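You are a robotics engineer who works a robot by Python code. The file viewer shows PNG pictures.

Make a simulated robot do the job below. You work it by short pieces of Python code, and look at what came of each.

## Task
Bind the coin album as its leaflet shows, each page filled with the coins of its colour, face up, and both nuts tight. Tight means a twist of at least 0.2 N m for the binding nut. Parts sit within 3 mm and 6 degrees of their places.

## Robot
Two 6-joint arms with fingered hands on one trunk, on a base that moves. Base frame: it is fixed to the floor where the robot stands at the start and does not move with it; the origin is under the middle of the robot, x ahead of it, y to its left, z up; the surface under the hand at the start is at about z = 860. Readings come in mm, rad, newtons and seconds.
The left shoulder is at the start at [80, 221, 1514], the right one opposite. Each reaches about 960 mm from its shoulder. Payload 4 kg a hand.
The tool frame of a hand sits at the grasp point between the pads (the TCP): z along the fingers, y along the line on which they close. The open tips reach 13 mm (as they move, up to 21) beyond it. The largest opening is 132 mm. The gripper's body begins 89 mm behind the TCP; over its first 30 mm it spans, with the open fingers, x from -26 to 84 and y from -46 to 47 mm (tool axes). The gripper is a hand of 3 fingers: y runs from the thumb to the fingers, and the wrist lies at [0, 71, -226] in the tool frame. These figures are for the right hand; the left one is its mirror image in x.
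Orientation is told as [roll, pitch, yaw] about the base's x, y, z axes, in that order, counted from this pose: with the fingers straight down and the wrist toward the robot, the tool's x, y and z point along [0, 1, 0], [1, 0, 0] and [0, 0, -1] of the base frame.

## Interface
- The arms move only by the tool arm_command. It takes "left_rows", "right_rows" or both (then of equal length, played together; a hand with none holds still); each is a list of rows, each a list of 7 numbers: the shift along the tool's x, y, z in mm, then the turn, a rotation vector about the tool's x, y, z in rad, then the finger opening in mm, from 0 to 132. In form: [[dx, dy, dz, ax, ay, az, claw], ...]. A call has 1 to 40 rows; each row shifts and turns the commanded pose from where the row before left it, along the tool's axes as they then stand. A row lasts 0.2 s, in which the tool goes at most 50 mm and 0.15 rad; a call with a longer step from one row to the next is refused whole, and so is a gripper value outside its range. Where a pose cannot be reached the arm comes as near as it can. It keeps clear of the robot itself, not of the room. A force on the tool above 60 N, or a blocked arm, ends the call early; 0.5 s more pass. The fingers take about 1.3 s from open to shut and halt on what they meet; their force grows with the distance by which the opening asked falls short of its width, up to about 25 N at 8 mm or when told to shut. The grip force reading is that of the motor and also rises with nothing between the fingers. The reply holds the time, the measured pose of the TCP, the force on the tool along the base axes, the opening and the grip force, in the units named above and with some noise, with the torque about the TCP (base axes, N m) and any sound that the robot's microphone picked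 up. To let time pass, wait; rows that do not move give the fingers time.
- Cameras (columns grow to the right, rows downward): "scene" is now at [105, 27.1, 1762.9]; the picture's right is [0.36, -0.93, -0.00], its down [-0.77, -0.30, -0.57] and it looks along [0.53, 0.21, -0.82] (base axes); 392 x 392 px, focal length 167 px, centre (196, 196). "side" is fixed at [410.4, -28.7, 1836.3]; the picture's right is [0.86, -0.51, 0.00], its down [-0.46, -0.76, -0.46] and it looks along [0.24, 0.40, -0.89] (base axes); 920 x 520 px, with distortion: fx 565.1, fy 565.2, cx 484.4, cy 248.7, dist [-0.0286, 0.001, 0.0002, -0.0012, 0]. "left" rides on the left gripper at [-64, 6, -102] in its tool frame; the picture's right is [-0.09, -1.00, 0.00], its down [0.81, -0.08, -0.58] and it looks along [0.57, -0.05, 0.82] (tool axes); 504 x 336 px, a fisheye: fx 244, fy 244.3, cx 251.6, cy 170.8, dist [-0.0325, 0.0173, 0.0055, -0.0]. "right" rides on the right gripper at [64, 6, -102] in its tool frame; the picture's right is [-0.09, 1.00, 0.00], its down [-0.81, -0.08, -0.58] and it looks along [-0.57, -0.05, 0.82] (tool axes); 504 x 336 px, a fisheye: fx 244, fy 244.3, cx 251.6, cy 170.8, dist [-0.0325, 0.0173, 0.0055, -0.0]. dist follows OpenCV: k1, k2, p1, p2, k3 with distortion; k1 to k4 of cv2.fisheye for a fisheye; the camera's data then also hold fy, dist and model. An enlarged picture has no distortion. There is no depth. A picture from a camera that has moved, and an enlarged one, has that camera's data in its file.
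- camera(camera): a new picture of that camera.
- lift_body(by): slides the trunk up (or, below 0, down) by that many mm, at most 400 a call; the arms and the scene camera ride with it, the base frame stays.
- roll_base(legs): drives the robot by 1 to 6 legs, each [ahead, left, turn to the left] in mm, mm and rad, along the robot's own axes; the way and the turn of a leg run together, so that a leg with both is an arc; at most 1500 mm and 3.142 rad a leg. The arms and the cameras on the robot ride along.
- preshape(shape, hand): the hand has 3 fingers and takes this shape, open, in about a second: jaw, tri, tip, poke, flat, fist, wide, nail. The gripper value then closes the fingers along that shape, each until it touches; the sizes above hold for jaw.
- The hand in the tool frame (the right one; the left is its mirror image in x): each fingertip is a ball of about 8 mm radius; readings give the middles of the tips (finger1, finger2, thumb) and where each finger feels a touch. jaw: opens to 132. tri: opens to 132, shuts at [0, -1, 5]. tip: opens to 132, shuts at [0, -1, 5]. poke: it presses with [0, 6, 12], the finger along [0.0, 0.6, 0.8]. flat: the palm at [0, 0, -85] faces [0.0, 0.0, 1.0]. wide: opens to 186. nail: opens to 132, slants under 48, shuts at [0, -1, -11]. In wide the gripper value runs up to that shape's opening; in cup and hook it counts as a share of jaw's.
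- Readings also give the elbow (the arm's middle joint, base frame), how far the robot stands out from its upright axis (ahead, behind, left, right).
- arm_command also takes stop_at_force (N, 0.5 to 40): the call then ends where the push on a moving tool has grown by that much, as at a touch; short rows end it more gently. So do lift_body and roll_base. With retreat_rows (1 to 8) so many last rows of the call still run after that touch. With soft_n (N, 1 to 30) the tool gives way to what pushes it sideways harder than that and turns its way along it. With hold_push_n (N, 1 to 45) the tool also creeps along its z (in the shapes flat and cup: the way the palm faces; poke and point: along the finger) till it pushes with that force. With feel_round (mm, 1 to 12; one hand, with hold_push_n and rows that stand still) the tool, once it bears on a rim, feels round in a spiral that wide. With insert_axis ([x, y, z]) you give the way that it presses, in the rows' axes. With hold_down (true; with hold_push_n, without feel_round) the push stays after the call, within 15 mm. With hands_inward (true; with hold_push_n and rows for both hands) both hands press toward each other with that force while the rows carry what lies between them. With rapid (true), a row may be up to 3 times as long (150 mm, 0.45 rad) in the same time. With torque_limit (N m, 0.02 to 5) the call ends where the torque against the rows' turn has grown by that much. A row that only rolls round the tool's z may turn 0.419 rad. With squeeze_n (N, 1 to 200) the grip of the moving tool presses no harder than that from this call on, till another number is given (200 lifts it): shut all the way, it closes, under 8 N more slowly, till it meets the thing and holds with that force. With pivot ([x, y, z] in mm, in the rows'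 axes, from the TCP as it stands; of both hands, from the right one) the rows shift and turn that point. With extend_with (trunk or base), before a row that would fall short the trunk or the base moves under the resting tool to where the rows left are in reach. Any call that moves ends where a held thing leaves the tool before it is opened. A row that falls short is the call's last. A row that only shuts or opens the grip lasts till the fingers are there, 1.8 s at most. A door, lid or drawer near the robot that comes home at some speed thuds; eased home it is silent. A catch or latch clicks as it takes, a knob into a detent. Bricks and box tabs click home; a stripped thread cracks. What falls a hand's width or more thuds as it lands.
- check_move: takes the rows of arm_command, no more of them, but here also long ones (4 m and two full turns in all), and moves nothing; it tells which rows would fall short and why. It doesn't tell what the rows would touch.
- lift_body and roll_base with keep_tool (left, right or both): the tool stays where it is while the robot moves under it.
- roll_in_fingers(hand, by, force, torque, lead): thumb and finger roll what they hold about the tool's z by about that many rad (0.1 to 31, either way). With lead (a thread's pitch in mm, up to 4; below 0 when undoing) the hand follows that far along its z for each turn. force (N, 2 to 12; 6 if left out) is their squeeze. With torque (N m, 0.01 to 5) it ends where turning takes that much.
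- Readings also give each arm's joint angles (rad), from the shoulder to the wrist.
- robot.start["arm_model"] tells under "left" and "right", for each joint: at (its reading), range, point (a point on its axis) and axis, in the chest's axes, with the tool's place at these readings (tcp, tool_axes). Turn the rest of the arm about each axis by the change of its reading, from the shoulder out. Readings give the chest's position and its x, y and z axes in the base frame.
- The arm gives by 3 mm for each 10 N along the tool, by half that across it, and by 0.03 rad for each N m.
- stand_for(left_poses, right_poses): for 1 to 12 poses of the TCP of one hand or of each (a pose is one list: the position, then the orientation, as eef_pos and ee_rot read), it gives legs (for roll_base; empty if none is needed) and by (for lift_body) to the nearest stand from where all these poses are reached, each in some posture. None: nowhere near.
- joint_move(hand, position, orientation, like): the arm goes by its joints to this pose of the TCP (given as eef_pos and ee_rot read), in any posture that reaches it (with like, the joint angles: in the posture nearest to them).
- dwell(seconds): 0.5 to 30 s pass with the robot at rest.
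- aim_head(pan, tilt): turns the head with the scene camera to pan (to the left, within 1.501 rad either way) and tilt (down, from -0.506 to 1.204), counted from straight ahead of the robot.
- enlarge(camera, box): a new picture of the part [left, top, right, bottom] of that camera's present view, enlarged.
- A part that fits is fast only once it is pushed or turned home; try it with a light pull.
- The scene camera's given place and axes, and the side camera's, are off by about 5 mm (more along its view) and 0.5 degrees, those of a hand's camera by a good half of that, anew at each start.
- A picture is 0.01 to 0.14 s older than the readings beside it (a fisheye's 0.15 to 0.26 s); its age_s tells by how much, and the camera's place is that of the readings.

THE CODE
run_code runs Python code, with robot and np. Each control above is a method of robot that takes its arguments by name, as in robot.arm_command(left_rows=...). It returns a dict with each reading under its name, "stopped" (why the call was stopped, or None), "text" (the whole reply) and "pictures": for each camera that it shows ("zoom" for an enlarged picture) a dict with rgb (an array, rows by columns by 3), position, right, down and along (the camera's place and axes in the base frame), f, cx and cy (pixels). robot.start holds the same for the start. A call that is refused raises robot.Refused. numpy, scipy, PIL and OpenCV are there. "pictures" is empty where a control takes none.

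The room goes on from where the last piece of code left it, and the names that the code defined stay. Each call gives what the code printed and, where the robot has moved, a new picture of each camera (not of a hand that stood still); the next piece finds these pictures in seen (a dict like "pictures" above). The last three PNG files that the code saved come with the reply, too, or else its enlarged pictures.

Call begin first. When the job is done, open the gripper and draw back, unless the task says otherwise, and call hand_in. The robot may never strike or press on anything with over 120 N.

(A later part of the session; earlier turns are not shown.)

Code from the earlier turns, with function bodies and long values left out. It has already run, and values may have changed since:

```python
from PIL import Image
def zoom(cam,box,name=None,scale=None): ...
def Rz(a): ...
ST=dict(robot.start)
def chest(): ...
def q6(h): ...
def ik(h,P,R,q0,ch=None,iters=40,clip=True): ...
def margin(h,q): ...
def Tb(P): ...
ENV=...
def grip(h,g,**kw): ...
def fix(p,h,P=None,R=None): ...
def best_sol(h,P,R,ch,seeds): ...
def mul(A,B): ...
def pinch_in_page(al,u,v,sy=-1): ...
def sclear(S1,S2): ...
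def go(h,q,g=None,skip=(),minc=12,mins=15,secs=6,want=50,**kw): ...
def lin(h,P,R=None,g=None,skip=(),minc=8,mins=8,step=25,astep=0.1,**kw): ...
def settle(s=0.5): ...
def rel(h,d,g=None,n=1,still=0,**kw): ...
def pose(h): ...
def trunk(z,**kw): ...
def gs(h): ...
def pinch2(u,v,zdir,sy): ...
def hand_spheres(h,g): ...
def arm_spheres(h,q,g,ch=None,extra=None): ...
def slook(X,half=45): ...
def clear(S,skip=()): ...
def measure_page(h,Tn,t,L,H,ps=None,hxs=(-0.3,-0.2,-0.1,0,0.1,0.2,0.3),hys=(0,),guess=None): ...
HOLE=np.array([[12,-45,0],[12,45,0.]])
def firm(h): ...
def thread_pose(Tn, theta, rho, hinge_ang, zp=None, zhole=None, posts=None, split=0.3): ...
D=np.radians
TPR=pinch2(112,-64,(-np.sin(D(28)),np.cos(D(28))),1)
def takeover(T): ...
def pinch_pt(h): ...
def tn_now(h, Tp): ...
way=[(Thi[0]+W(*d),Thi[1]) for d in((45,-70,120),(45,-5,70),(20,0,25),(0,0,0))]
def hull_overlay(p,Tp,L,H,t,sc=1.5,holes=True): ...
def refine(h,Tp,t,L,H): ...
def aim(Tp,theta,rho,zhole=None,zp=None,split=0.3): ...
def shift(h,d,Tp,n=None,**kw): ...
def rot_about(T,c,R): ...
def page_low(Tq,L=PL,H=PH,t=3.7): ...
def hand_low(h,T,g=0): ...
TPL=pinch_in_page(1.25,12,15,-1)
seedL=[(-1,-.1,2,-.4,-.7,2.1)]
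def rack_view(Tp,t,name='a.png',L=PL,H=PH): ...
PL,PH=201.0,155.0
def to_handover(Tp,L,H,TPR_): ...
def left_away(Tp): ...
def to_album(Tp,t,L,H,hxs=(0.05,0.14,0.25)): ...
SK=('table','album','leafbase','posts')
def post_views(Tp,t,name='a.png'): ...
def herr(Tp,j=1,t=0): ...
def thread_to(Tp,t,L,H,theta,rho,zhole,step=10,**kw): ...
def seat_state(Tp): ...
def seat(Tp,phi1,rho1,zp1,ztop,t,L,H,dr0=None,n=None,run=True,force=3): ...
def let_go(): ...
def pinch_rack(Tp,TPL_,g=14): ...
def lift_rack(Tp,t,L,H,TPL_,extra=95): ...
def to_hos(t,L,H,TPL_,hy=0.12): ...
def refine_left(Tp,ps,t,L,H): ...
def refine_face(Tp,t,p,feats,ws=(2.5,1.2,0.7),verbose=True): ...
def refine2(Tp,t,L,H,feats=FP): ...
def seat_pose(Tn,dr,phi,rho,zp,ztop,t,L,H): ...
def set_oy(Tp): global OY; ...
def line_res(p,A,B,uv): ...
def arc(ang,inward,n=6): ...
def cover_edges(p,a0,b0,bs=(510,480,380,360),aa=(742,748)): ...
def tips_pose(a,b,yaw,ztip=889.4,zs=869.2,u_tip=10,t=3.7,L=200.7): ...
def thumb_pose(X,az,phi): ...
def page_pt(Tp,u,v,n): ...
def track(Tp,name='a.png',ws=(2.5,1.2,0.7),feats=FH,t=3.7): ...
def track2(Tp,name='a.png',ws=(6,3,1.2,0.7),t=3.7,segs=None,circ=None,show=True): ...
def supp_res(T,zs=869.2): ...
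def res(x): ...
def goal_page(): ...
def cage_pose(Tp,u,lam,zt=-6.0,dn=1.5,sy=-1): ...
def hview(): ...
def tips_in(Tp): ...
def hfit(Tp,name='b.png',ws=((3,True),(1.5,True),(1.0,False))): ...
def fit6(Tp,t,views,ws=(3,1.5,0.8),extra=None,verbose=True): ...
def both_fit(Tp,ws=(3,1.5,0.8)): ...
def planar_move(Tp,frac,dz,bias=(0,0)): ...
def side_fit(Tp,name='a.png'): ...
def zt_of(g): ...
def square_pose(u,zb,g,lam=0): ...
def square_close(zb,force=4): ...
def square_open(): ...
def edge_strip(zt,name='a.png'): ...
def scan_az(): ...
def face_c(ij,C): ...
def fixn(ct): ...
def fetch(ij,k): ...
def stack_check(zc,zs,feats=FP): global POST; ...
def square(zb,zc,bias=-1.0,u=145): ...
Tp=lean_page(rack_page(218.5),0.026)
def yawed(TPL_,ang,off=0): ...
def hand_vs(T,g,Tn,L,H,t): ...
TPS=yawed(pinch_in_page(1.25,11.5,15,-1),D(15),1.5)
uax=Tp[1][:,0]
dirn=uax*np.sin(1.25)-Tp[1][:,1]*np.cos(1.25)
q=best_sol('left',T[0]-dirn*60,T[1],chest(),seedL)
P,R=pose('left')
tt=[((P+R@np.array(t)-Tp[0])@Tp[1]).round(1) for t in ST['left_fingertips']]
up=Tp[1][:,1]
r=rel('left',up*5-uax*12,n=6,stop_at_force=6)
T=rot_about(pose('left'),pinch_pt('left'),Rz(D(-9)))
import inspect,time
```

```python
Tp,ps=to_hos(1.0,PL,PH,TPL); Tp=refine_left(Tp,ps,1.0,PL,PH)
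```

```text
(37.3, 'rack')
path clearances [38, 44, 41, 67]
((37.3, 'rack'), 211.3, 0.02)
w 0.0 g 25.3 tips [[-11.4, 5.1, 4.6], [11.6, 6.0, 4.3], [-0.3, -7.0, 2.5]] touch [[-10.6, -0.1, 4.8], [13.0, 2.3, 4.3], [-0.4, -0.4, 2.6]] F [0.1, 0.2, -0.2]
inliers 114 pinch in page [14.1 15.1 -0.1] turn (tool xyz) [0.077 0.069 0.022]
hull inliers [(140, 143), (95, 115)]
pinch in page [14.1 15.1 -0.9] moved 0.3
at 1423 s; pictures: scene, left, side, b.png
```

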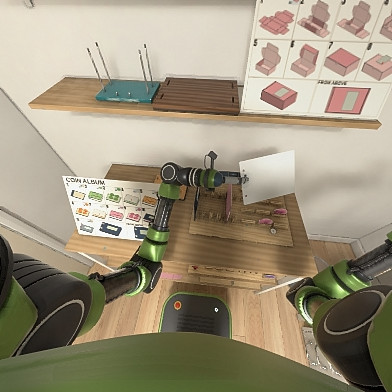

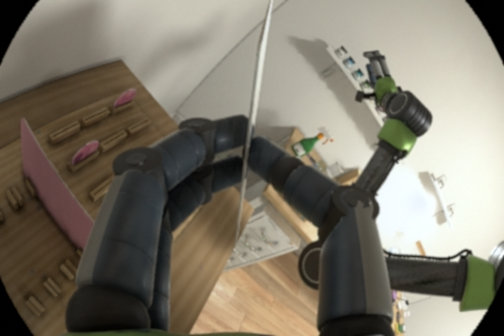

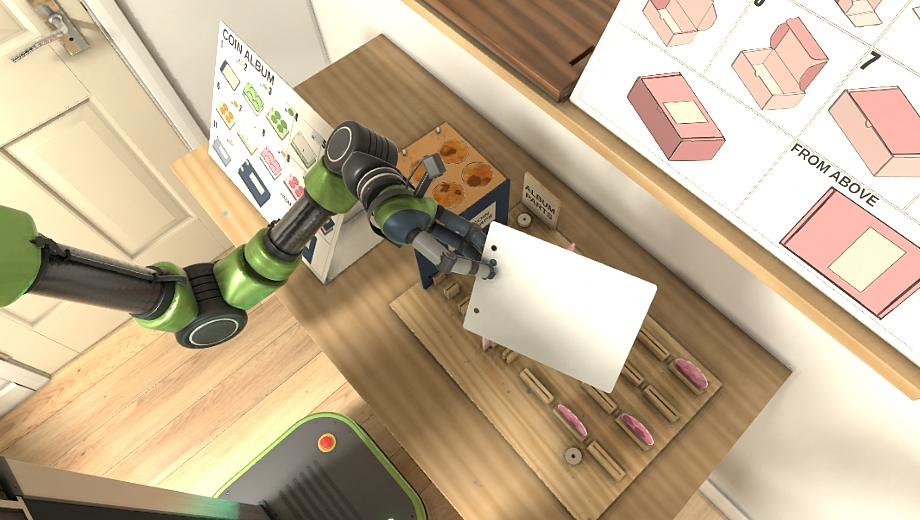

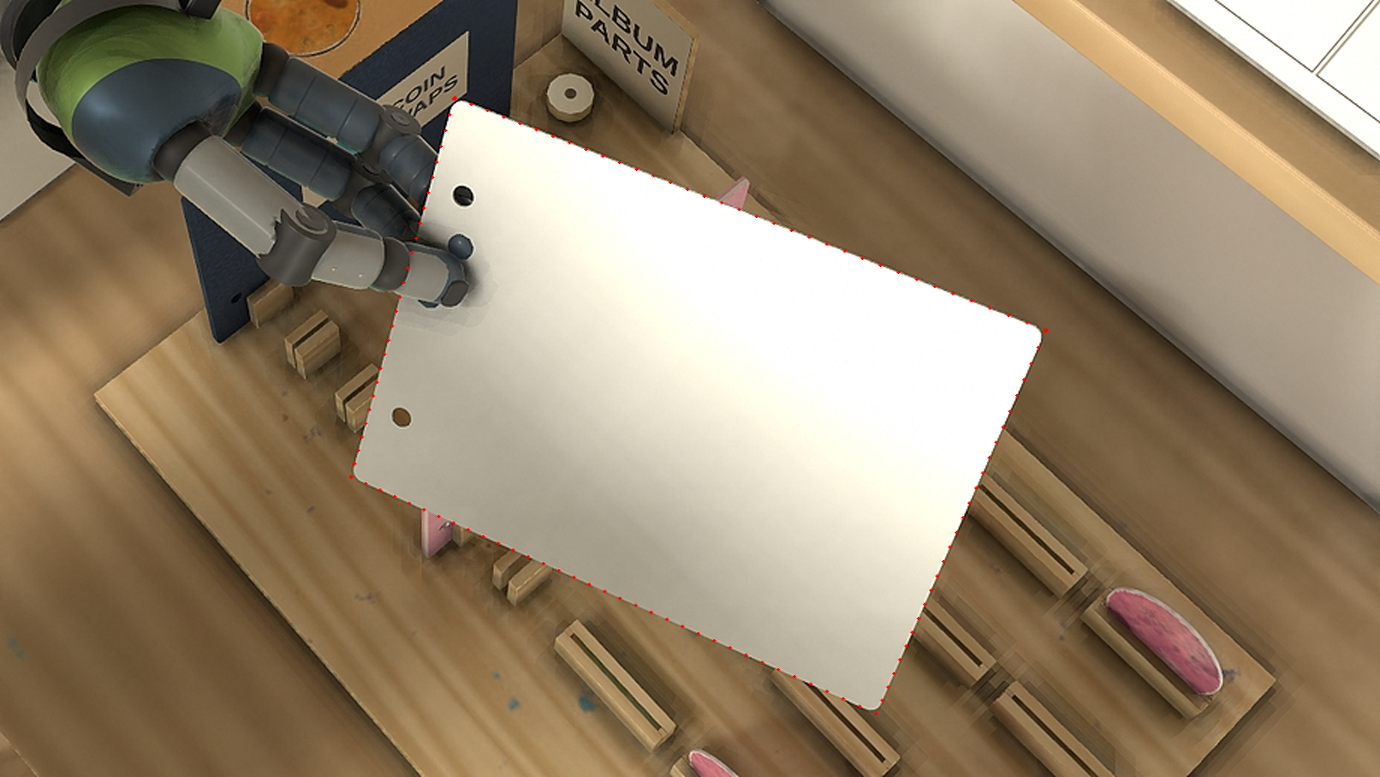

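```python
T=to_handover(Tp,PL,PH,TPR)
```

```text
[ 0.704 -0.118  1.768  1.685 -1.426 -1.935] 0.5806402907005228
path clearances [158, 109, 46, 27]
((27.0, 'held'), 155.0, 0.25)
((94.0, 'coins'), 128.8, 0.62)
at 1430 s; pictures: scene, right, side, a.png
```

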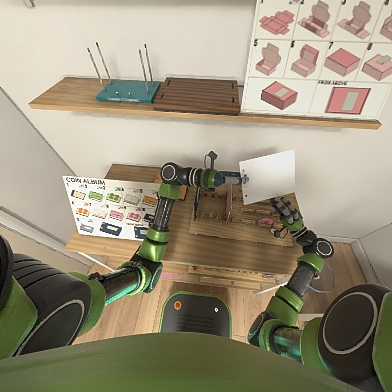

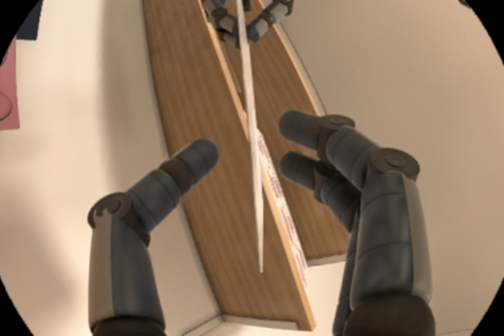

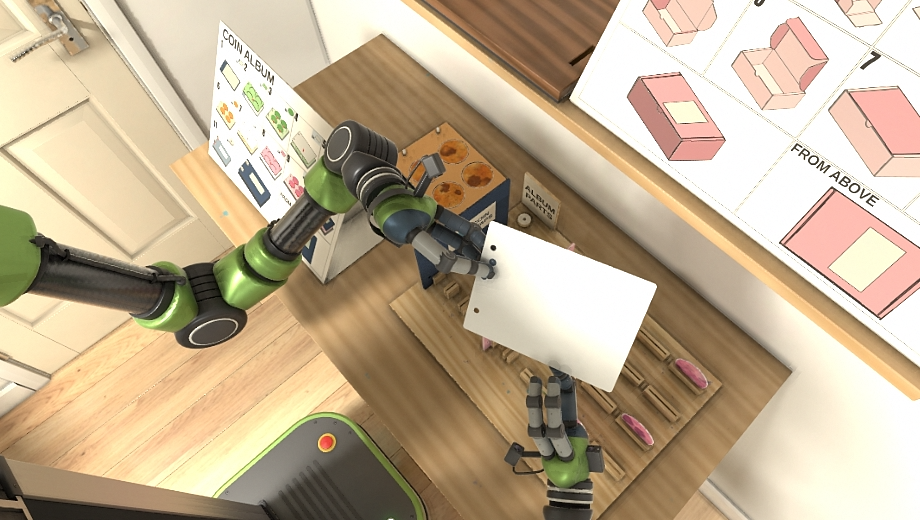

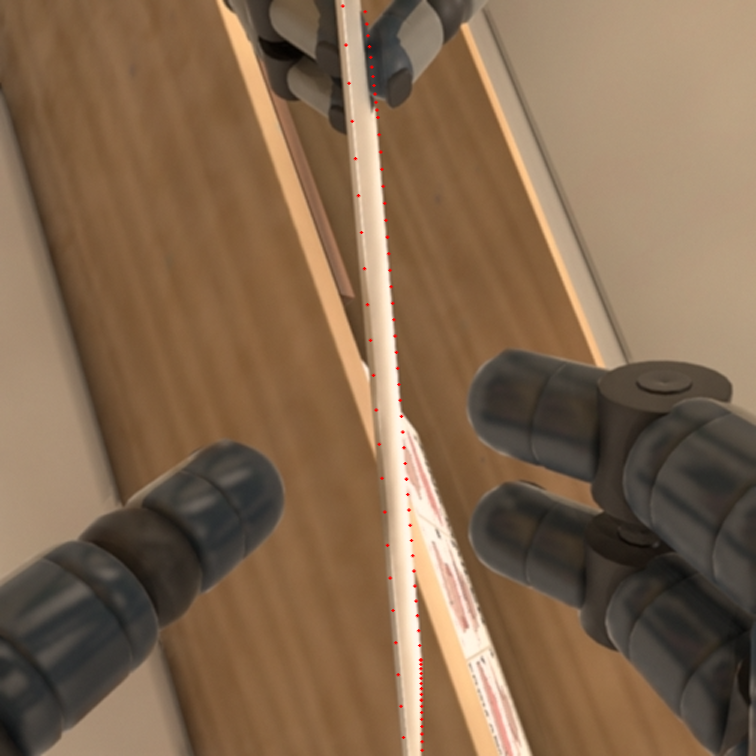

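```python
takeover(T); left_away(Tp); Tp,ps=measure_page('right',TPR,1.0,PL,PH); Tp,ps=refine('right',Tp,1.0,PL,PH)
Image.fromarray(hull_overlay(ps[0],Tp,PL,PH,1.0)).save('a.png')
print([Tb(w_[0]).round(1) for w_ in way]); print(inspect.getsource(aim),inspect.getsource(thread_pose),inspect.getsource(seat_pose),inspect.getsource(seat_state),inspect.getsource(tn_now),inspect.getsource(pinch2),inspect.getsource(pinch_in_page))
```

```text
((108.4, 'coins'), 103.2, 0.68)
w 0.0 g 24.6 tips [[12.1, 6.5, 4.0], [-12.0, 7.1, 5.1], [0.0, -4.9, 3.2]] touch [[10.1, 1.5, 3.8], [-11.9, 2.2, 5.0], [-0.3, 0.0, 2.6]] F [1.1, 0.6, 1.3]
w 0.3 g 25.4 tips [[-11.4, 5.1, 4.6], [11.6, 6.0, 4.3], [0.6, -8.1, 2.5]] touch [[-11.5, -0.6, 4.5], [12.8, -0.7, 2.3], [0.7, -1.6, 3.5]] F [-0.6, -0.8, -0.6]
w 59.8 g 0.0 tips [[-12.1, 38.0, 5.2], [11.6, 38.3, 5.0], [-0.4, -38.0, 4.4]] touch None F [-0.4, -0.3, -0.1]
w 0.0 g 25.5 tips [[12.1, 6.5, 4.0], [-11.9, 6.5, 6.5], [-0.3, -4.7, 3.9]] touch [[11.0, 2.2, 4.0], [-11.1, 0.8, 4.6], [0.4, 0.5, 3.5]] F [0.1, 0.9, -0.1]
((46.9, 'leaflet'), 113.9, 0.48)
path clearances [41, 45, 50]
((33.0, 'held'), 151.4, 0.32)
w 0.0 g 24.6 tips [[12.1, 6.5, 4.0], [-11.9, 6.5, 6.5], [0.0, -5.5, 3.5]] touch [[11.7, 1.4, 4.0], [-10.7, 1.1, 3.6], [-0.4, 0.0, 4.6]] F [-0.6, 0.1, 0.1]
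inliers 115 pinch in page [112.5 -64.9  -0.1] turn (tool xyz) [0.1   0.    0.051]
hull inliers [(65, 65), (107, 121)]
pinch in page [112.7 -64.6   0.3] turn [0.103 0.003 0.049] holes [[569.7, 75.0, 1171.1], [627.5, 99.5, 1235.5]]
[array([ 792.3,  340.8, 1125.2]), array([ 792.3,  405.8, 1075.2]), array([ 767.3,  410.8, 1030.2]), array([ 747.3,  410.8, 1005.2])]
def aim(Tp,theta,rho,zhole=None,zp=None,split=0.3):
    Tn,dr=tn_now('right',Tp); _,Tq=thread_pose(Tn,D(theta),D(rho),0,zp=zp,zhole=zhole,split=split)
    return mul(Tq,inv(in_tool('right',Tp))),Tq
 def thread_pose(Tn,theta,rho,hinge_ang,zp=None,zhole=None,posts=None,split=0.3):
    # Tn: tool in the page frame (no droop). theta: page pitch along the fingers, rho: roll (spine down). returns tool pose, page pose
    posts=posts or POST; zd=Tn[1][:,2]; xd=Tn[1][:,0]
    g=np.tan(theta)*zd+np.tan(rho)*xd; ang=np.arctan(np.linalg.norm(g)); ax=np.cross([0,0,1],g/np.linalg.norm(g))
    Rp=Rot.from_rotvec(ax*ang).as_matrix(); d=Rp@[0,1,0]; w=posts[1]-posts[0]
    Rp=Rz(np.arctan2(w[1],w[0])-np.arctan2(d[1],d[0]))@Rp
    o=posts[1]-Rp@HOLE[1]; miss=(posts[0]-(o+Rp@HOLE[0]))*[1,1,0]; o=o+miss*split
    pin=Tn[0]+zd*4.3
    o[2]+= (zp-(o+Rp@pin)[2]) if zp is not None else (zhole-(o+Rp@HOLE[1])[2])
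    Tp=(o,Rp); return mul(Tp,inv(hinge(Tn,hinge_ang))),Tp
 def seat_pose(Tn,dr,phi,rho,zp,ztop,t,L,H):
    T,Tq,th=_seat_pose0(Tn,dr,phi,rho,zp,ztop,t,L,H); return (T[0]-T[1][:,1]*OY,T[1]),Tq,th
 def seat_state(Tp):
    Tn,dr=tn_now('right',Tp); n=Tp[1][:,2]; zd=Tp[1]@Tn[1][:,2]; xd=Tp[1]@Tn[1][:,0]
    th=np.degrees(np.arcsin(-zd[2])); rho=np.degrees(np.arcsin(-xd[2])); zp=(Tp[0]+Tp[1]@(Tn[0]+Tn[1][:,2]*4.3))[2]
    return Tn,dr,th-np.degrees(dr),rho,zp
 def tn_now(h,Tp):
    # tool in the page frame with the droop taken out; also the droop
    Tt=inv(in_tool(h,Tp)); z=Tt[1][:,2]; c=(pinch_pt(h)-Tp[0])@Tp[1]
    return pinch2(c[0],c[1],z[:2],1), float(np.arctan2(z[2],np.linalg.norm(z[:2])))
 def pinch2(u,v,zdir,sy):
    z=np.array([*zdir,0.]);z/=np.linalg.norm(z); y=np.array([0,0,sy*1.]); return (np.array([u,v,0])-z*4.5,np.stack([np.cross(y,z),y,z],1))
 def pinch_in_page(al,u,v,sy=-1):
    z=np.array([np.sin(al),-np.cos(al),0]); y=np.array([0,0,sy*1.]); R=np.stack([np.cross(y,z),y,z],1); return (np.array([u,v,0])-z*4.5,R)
at 1447 s; pictures: scene, right, left, side, a.png
```

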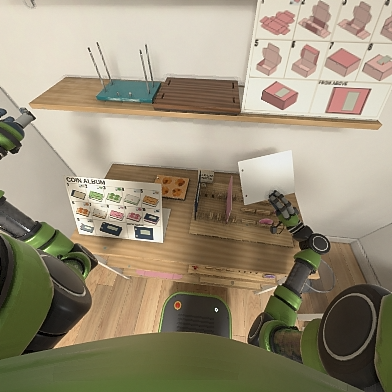

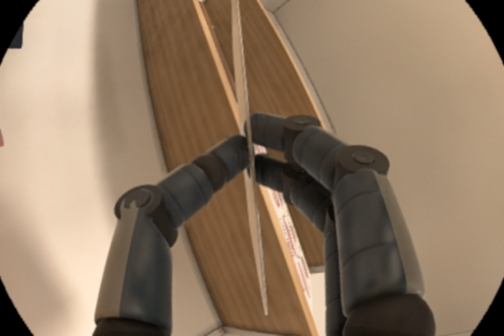

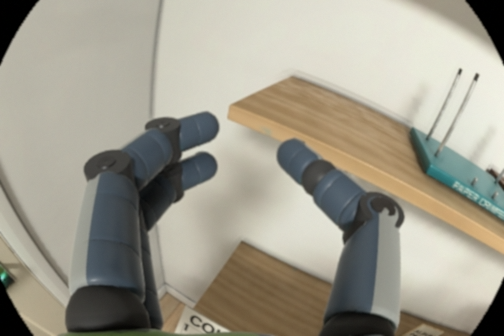

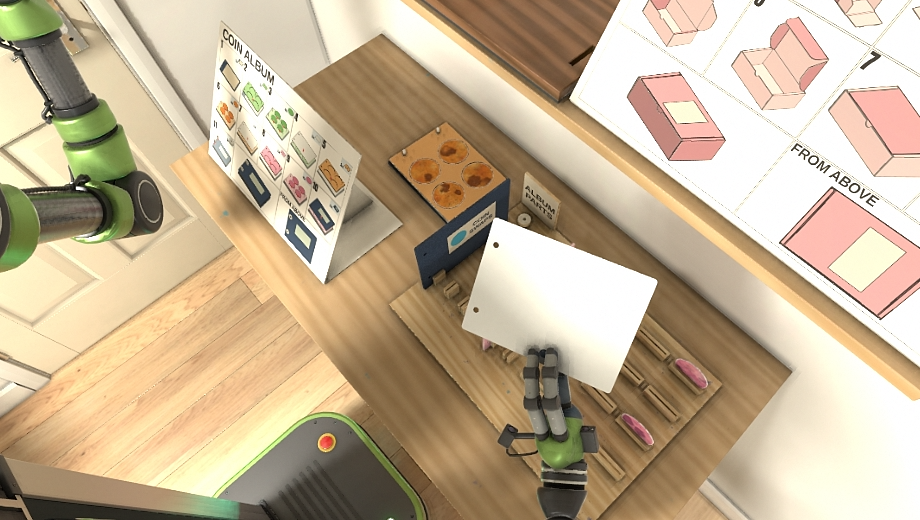

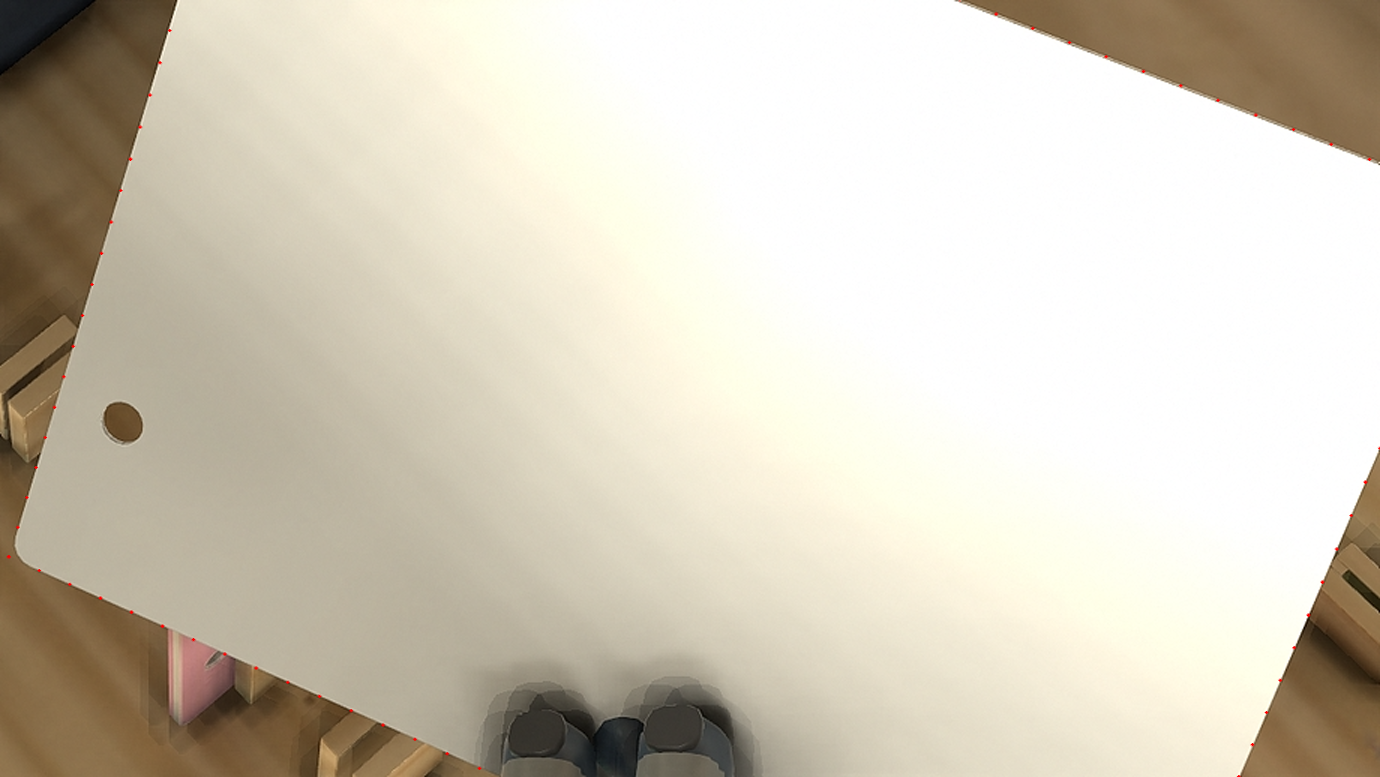

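```python
print(ENV)
Tp=to_album(Tp,1.0,PL,PH)
```

```text
{'table': ([393, -310, 0], [990, 880, 860]), 'board': ([528, -220, 850], [885, 290, 869]), 'coins': ([610, -200, 860], [850, 35, 932]), 'sign': ([855, 160, 860], [885, 275, 975]), 'shelf': ([762, -310, 1318], [1000, 900, 1700]), 'wall': ([993, -2000, 0], [1200, 2000, 2500]), 'leafbase': ([478, 395, 850], [672, 825, 863]), 'strut': ([500, 478, 860], [662, 740, 1060]), 'table2': ([-900, -1300, 0], [340, -510, 900]), 'album': ([732, 322, 850], [908, 540, 874]), 'wallR': ([-2000, -2000, 0], [1200, -1240, 2500]), 'wallL': ([-2000, 1240, 0], [1200, 2500, 2500]), 'rack': ([597, 94, 860], [812, 262, 1035]), 'posts': ([772, 508, 860], [877, 528, 891])}
path clearances [56, 56, 43, 48, 41]
((37.4, 'leaflet'), 343.1, 0.6)
((28.1, 'leaflet'), 297.7, 0.78)
((33.8, 'leaflet'), 273.8, 0.94)
((31.3, 'leaflet'), 261.2, 1.02)
w 0.0 g 24.8 tips [[12.1, 5.6, 4.1], [-12.1, 5.8, 3.5], [0.0, -5.5, 3.5]] touch [[11.6, 0.7, 4.0], [-11.3, -0.1, 4.0], [0.6, -0.8, 3.5]] F [0.5, 0.8, 0.3]
inliers 112 pinch in page [111.2 -62.7  -0.1] turn (tool xyz) [ 0.091 -0.001  0.056]
hull inliers [(138, 142), (114, 121)]
pinch in page [112.2 -63.5   0.5] turn [0.095 0.003 0.056] holes [[767.5, 512.8, 992.4], [857.2, 514.4, 985.3]]
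at 1456 s; pictures: scene, right, side, a.png, b.png
```

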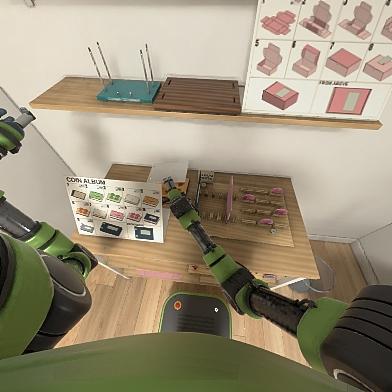

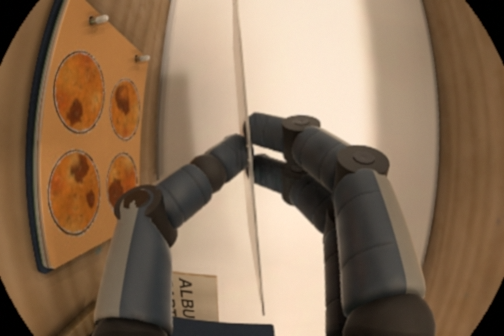

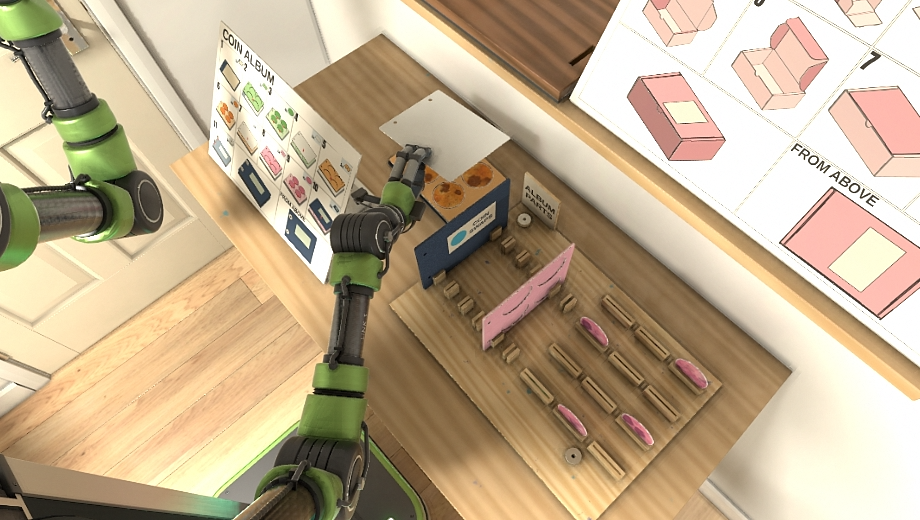

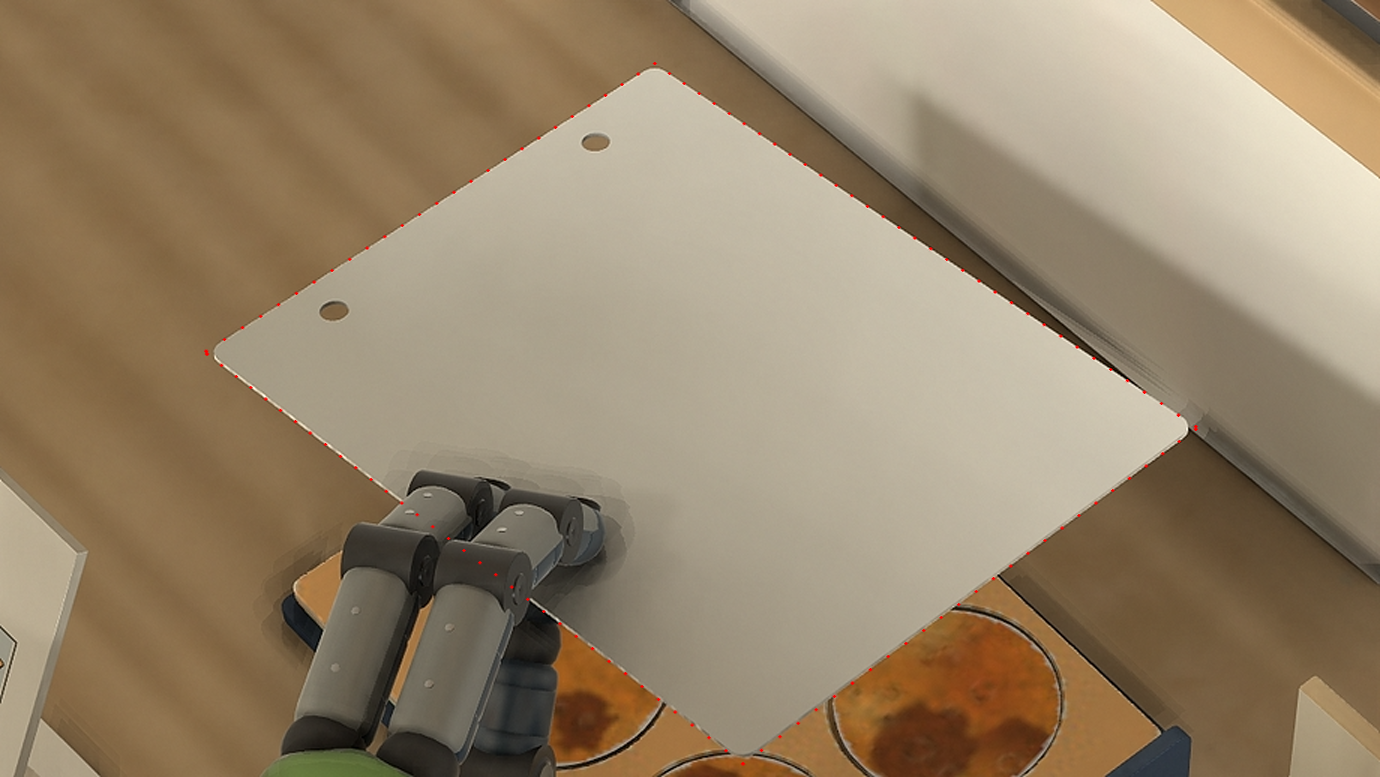

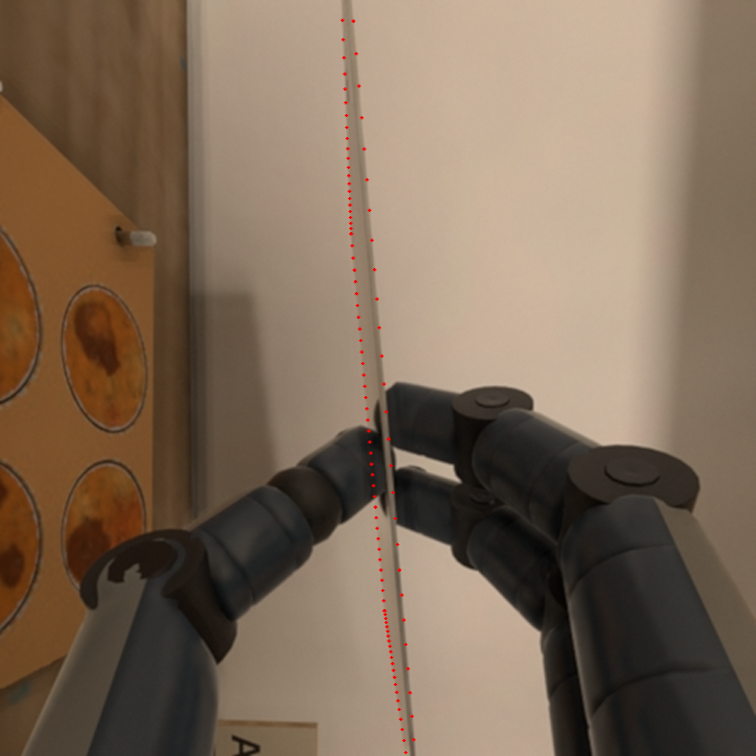

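```python
t,L,H=1.0,PL,PH; ZT=872.9
Tp=thread_to(Tp,t,L,H,12,7,897); Tp,ps=refine('right',Tp,t,L,H); print(herr(Tp,1,t),herr(Tp,0,t)); post_views(Tp,t); gs('right')
```

```text
hand low (np.float64(882.4), array([717., 394., 893.])) corners [909.4 890.  930.8 950.2]
((6.6, 'leaflet'), 251.1, 1.06)
hull inliers [(136, 140), (93, 104)]
pinch in page [112.4 -64.    0.3] turn [0.093 0.003 0.059] holes [[780.5, 520.5, 909.4], [869.7, 515.9, 898.7]]
[-0.277  0.142 -8.794] [ -1.437   0.136 -19.516]
w 0.0 g 25.4 tips [[12.1, 5.6, 4.1], [-12.1, 5.8, 3.5], [0.0, -5.5, 3.5]] touch [[11.7, 1.3, 3.8], [-10.9, -0.3, 4.3], [0.2, -1.2, 4.0]] F [0.6, -0.3, -1.2]
at 1459 s; pictures: scene, right, side, a.png
```

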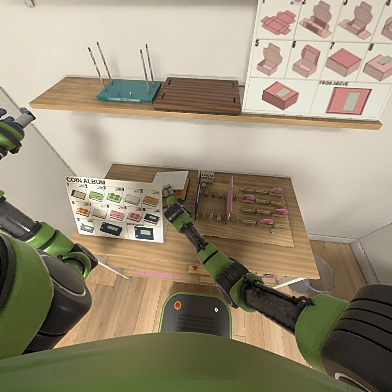

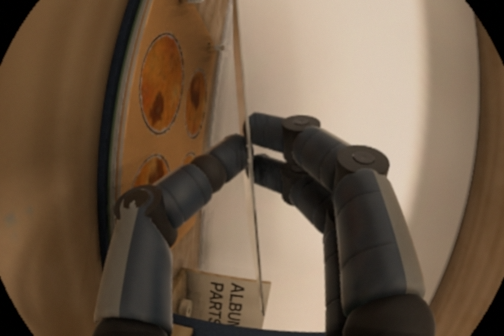

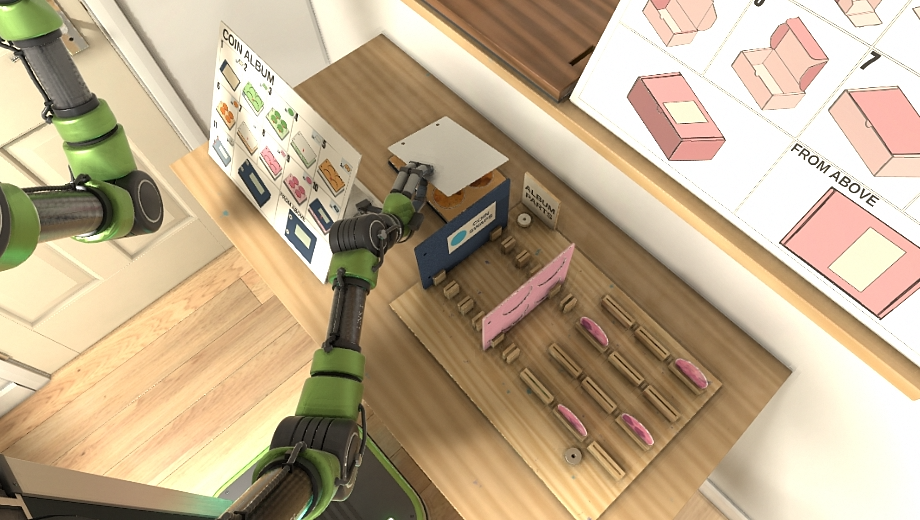

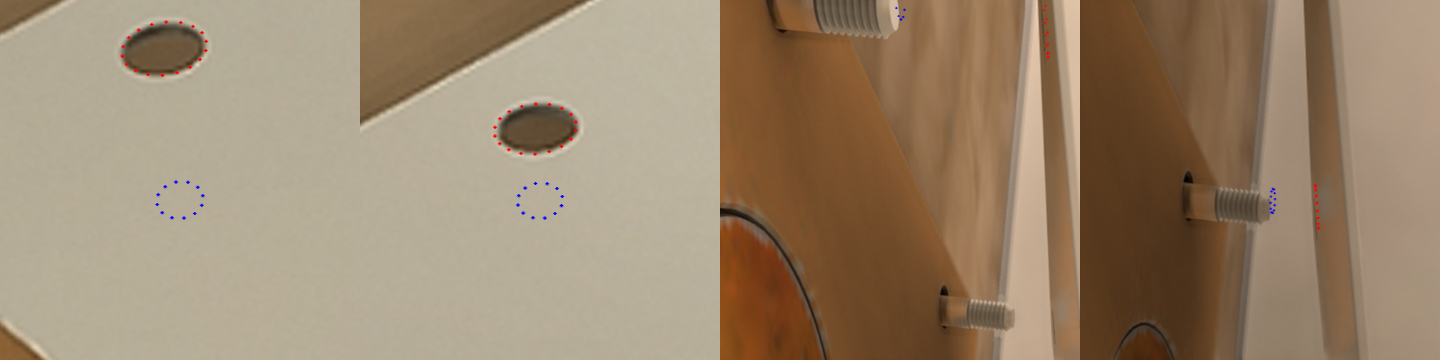

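```python
Tp=shift('right',[-0.4,0.1,-6.5],Tp,stop_at_force=2); Tp,ps=refine('right',Tp,t,L,H); print(herr(Tp,1,t),herr(Tp,0,t)); post_views(Tp,t); gs('right'); print(clear(arm_spheres('right',q6('right'),0),skip=SK))
```

```text
hull inliers [(138, 139), (84, 96)]
pinch in page [111.9 -63.5   0.5] turn [0.089 0.003 0.056] holes [[779.2, 520.2, 903.7], [868.5, 516.1, 893.0]]
[ 0.958 -0.139 -3.159] [ -0.169   0.364 -13.818]
w 0.0 g 25.1 tips [[12.1, 5.6, 4.1], [-12.1, 5.8, 3.5], [0.0, -5.5, 3.5]] touch [[12.2, 1.5, 4.9], [-11.2, -0.5, 4.8], [-0.1, -0.5, 5.2]] F [0.1, 0.3, 0.1]
(6.4, 'leaflet')
at 1461 s; pictures: scene, right, side, a.png
```

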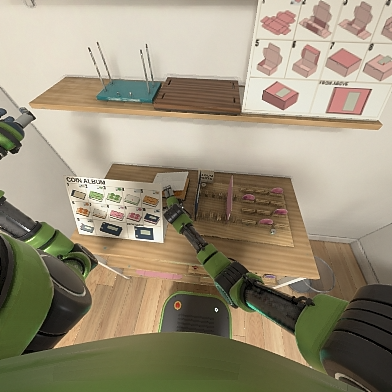

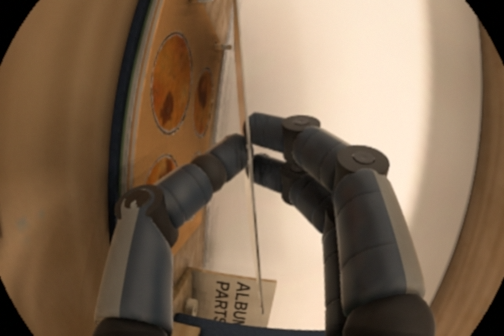

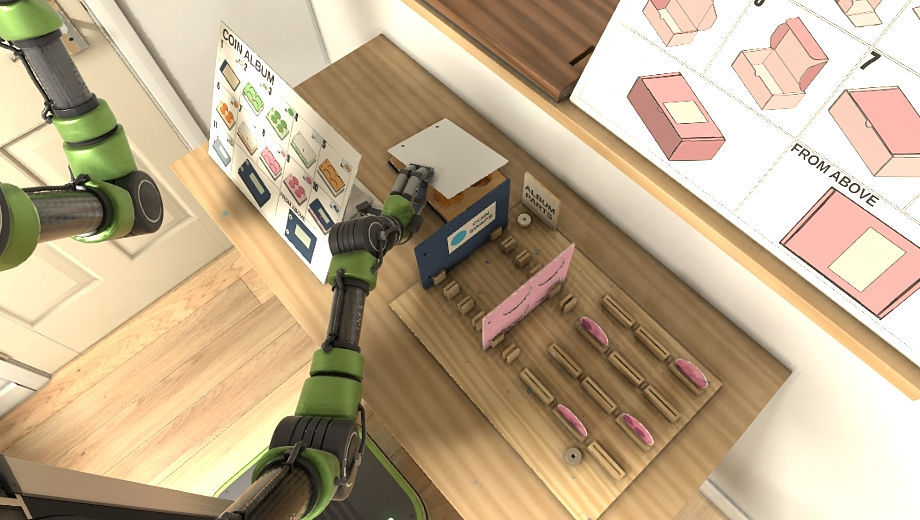

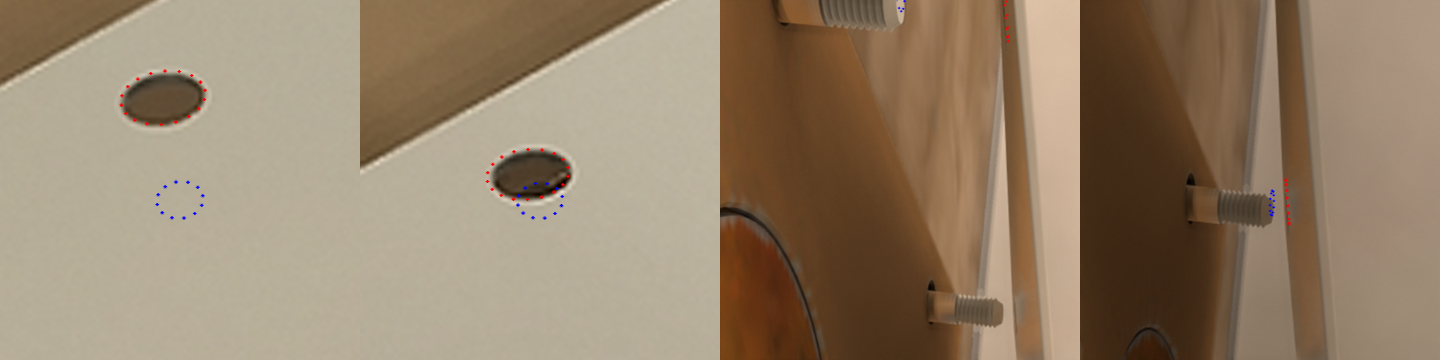

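```python
Tp=shift('right',[0.5,-0.1,-1],Tp,stop_at_force=2); Tp=shift('right',[0,0,-6.5],Tp,stop_at_force=2); Tp,ps=refine('right',Tp,t,L,H); print(herr(Tp,1,t),herr(Tp,0,t)); post_views(Tp,t); gs('right'); set_oy(Tp); print(seat_state(Tp)[1:])
seat(Tp,4.5,7,912,ZT,t,L,H,run=False); seat(Tp,15.5,7.5,902,ZT,t,L,H,run=False)
```

```text
hull inliers [(135, 137), (98, 104)]
pinch in page [112.  -63.7   0.4] turn [0.094 0.003 0.061] holes [[779.6, 520.3, 896.4], [868.8, 515.9, 885.2]]
[0.662 0.07  4.681] [-0.545  0.294 -6.519]
w 0.0 g 25.1 tips [[11.7, 7.3, 4.4], [-12.1, 5.8, 3.5], [0.0, -5.5, 3.5]] touch [[11.8, 1.5, 4.3], [-10.8, -0.2, 4.4], [0.0, -1.5, 3.5]] F [0.3, -0.5, 0.4]
OY -0.11405049186681962
(0.09434521308231462, np.float64(6.278983595628721), np.float64(6.781146510434511), np.float64(918.6477765197066))
from phi 6.3 rho 6.8 zp 918.6 | theta 9.9 holes [891.6 883. ] corners [892.  877.2 914.5 929.3] hand 861.1 ((5.9, 'leaflet'), 254.3, 1.11)
from phi 6.3 rho 6.8 zp 918.6 | theta 8.0 holes [883.  877.4] corners [882.3 872.8 908.6 918.2] hand 861.2 ((-7.8, 'leaflet'), 247.6, 0.97)
at 1464 s; pictures: scene, right, side, a.png
```

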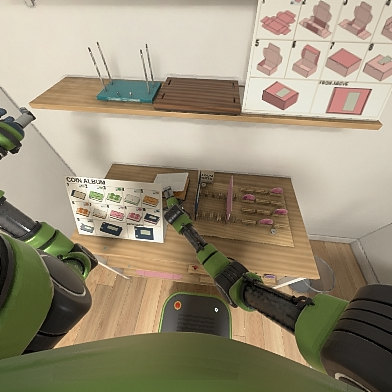

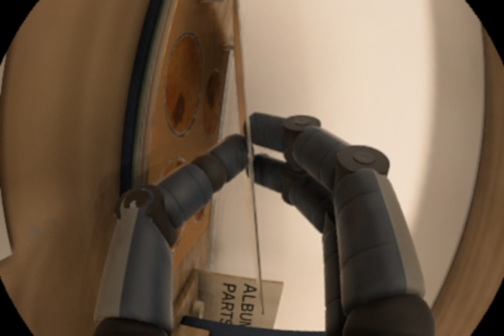

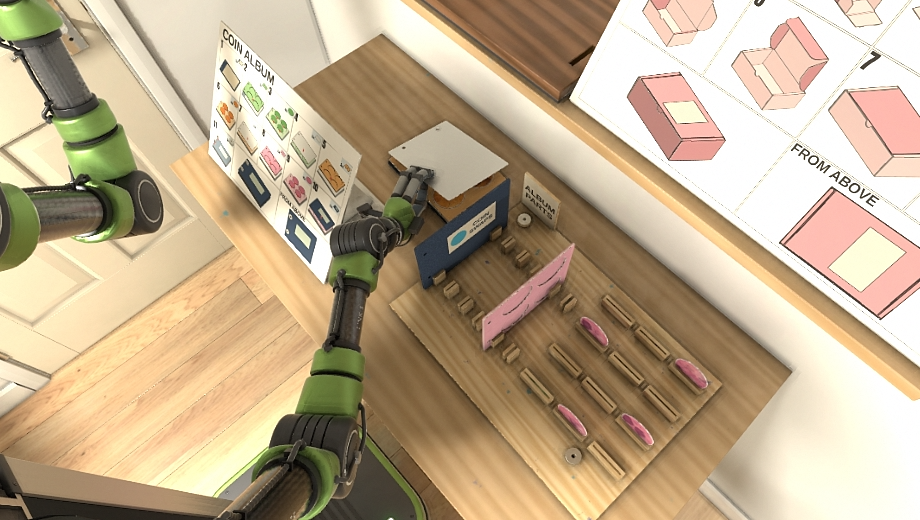

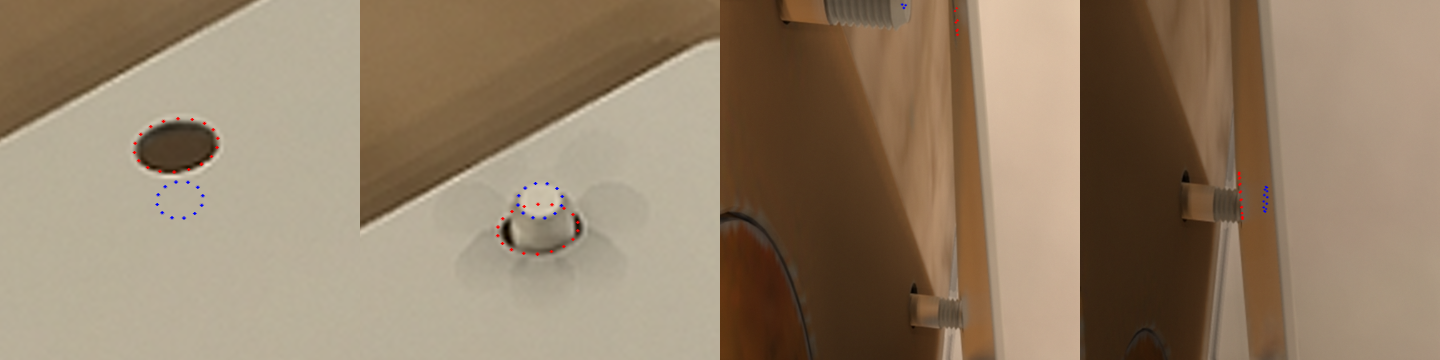

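```python
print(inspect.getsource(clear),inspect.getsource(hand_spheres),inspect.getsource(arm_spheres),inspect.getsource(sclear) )
S=arm_spheres('right',q6('right'),0); print(S.shape)
p=slook(pose('right')[0]+pose('right')[1]@[30,0,-110],60); Image.fromarray(p['rgb']).save('a.png')
```

```text
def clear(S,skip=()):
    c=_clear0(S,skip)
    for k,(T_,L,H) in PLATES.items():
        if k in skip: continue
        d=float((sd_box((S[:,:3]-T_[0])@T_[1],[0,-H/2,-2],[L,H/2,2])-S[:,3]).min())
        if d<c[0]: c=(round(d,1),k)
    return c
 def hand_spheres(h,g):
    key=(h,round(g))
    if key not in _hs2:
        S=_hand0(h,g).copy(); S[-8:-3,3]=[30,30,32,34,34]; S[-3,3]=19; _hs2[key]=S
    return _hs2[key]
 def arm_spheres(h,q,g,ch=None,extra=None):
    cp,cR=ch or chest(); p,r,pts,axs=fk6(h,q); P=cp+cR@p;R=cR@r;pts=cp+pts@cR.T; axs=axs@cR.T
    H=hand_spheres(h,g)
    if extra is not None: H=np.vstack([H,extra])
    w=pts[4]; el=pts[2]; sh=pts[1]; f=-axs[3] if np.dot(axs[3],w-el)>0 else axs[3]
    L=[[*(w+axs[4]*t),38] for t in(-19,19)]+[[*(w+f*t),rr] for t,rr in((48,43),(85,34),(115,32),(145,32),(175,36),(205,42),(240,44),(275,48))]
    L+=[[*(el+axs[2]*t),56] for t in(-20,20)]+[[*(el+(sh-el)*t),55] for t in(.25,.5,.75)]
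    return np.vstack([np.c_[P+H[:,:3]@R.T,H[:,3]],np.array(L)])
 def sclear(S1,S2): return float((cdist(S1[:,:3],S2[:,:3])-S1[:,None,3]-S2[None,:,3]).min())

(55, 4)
at 1464 s; pictures: a.png
```

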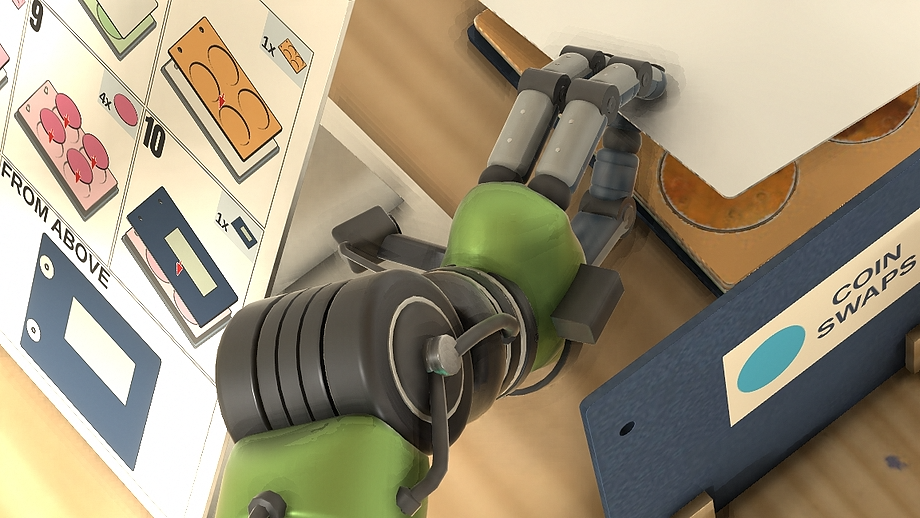

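```python
Tn,dr,phi,rho,zp=seat_state(Tp); res=[]
for ph in (2,4.5,6,8,10,12):
  for rh in (7,8.5,10,11.5,13):
    for z_ in (904,906,908,910,912,914):
        T,Tq,th=seat_pose(Tn,dr,ph,rh,z_,ZT,t,L,H); hz=(Tq[0]+HOLE@Tq[1].T)[:,2]; hl=hand_low('right',T)[0]
        if hz[0]<886.5 and hl>860:
            q=ik('right',*T,q6('right')); q=q[0] if isinstance(q,tuple) else q
            res.append((clear(arm_spheres('right',q,0),skip=SK),ph,rh,z_,round(th,1),hz.round(1),round(hl,1),page_low(Tq,L,H,t)))
res.sort(key=lambda r:-r[0][0])
for r in res[:14]: print(r)
p=zoom('scene',[135,190,215,270]); Image.fromarray(p['rgb']).save('a.png')
```

```text
((2.3, 'leaflet'), 4.5, 11.5, 912, np.float64(9.9), array([885.6, 880.4]), np.float64(861.6), array([884. , 875. , 925.7, 934.7]))
((2.3, 'leaflet'), 6, 10, 910, 10.2, array([885.3, 878.5]), np.float64(860.7), array([884.4, 872.7, 919.5, 931.2]))
((1.5, 'leaflet'), 8, 8.5, 908, 9.8, array([885.7, 878.4]), np.float64(860.3), array([885.4, 872.7, 914.4, 927.1]))
((1.1, 'leaflet'), 6, 11.5, 914, 11.4, array([886.2, 878.9]), np.float64(864.9), array([885.1, 872.7, 925.6, 938. ]))
((0.6, 'leaflet'), 6, 11.5, 912, 10.7, array([884.8, 878.5]), np.float64(862.9), array([883.5, 872.7, 924.6, 935.4]))
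((0.4, 'leaflet'), 4.5, 13, 914, np.float64(9.9), array([885.7, 881.6]), np.float64(863.8), array([883.4, 876.3, 931.5, 938.5]))
((0.3, 'leaflet'), 4.5, 13, 912, np.float64(9.9), array([883.7, 879.6]), np.float64(861.8), array([881.4, 874.3, 929.5, 936.5]))
((0.2, 'leaflet'), 6, 11.5, 910, 10.0, array([883.5, 878.2]), np.float64(860.9), array([881.9, 872.7, 923.6, 932.8]))
((-0.3, 'leaflet'), 8, 10, 910, 10.2, array([885.3, 878.5]), np.float64(862.4), array([884.4, 872.7, 919.5, 931.2]))
((-0.7, 'leaflet'), 8, 10, 908, 9.6, array([884. , 878.1]), np.float64(860.4), array([882.9, 872.7, 918.5, 928.7]))
((-1.0, 'leaflet'), 6, 13, 914, 11.1, array([884.4, 878.6]), np.float64(865.1), array([882.6, 872.7, 929.6, 939.6]))
((-1.0, 'leaflet'), 10, 8.5, 908, 9.8, array([885.7, 878.4]), np.float64(862.1), array([885.4, 872.7, 914.4, 927.1]))
((-1.4, 'leaflet'), 10, 8.5, 906, 9.1, array([884.4, 878. ]), np.float64(860.1), array([883.8, 872.7, 913.4, 924.5]))
((-1.5, 'leaflet'), 6, 13, 912, 10.5, array([883.1, 878.3]), np.float64(863.1), array([881. , 872.7, 928.6, 937. ]))
at 1464 s; pictures: a.png
```

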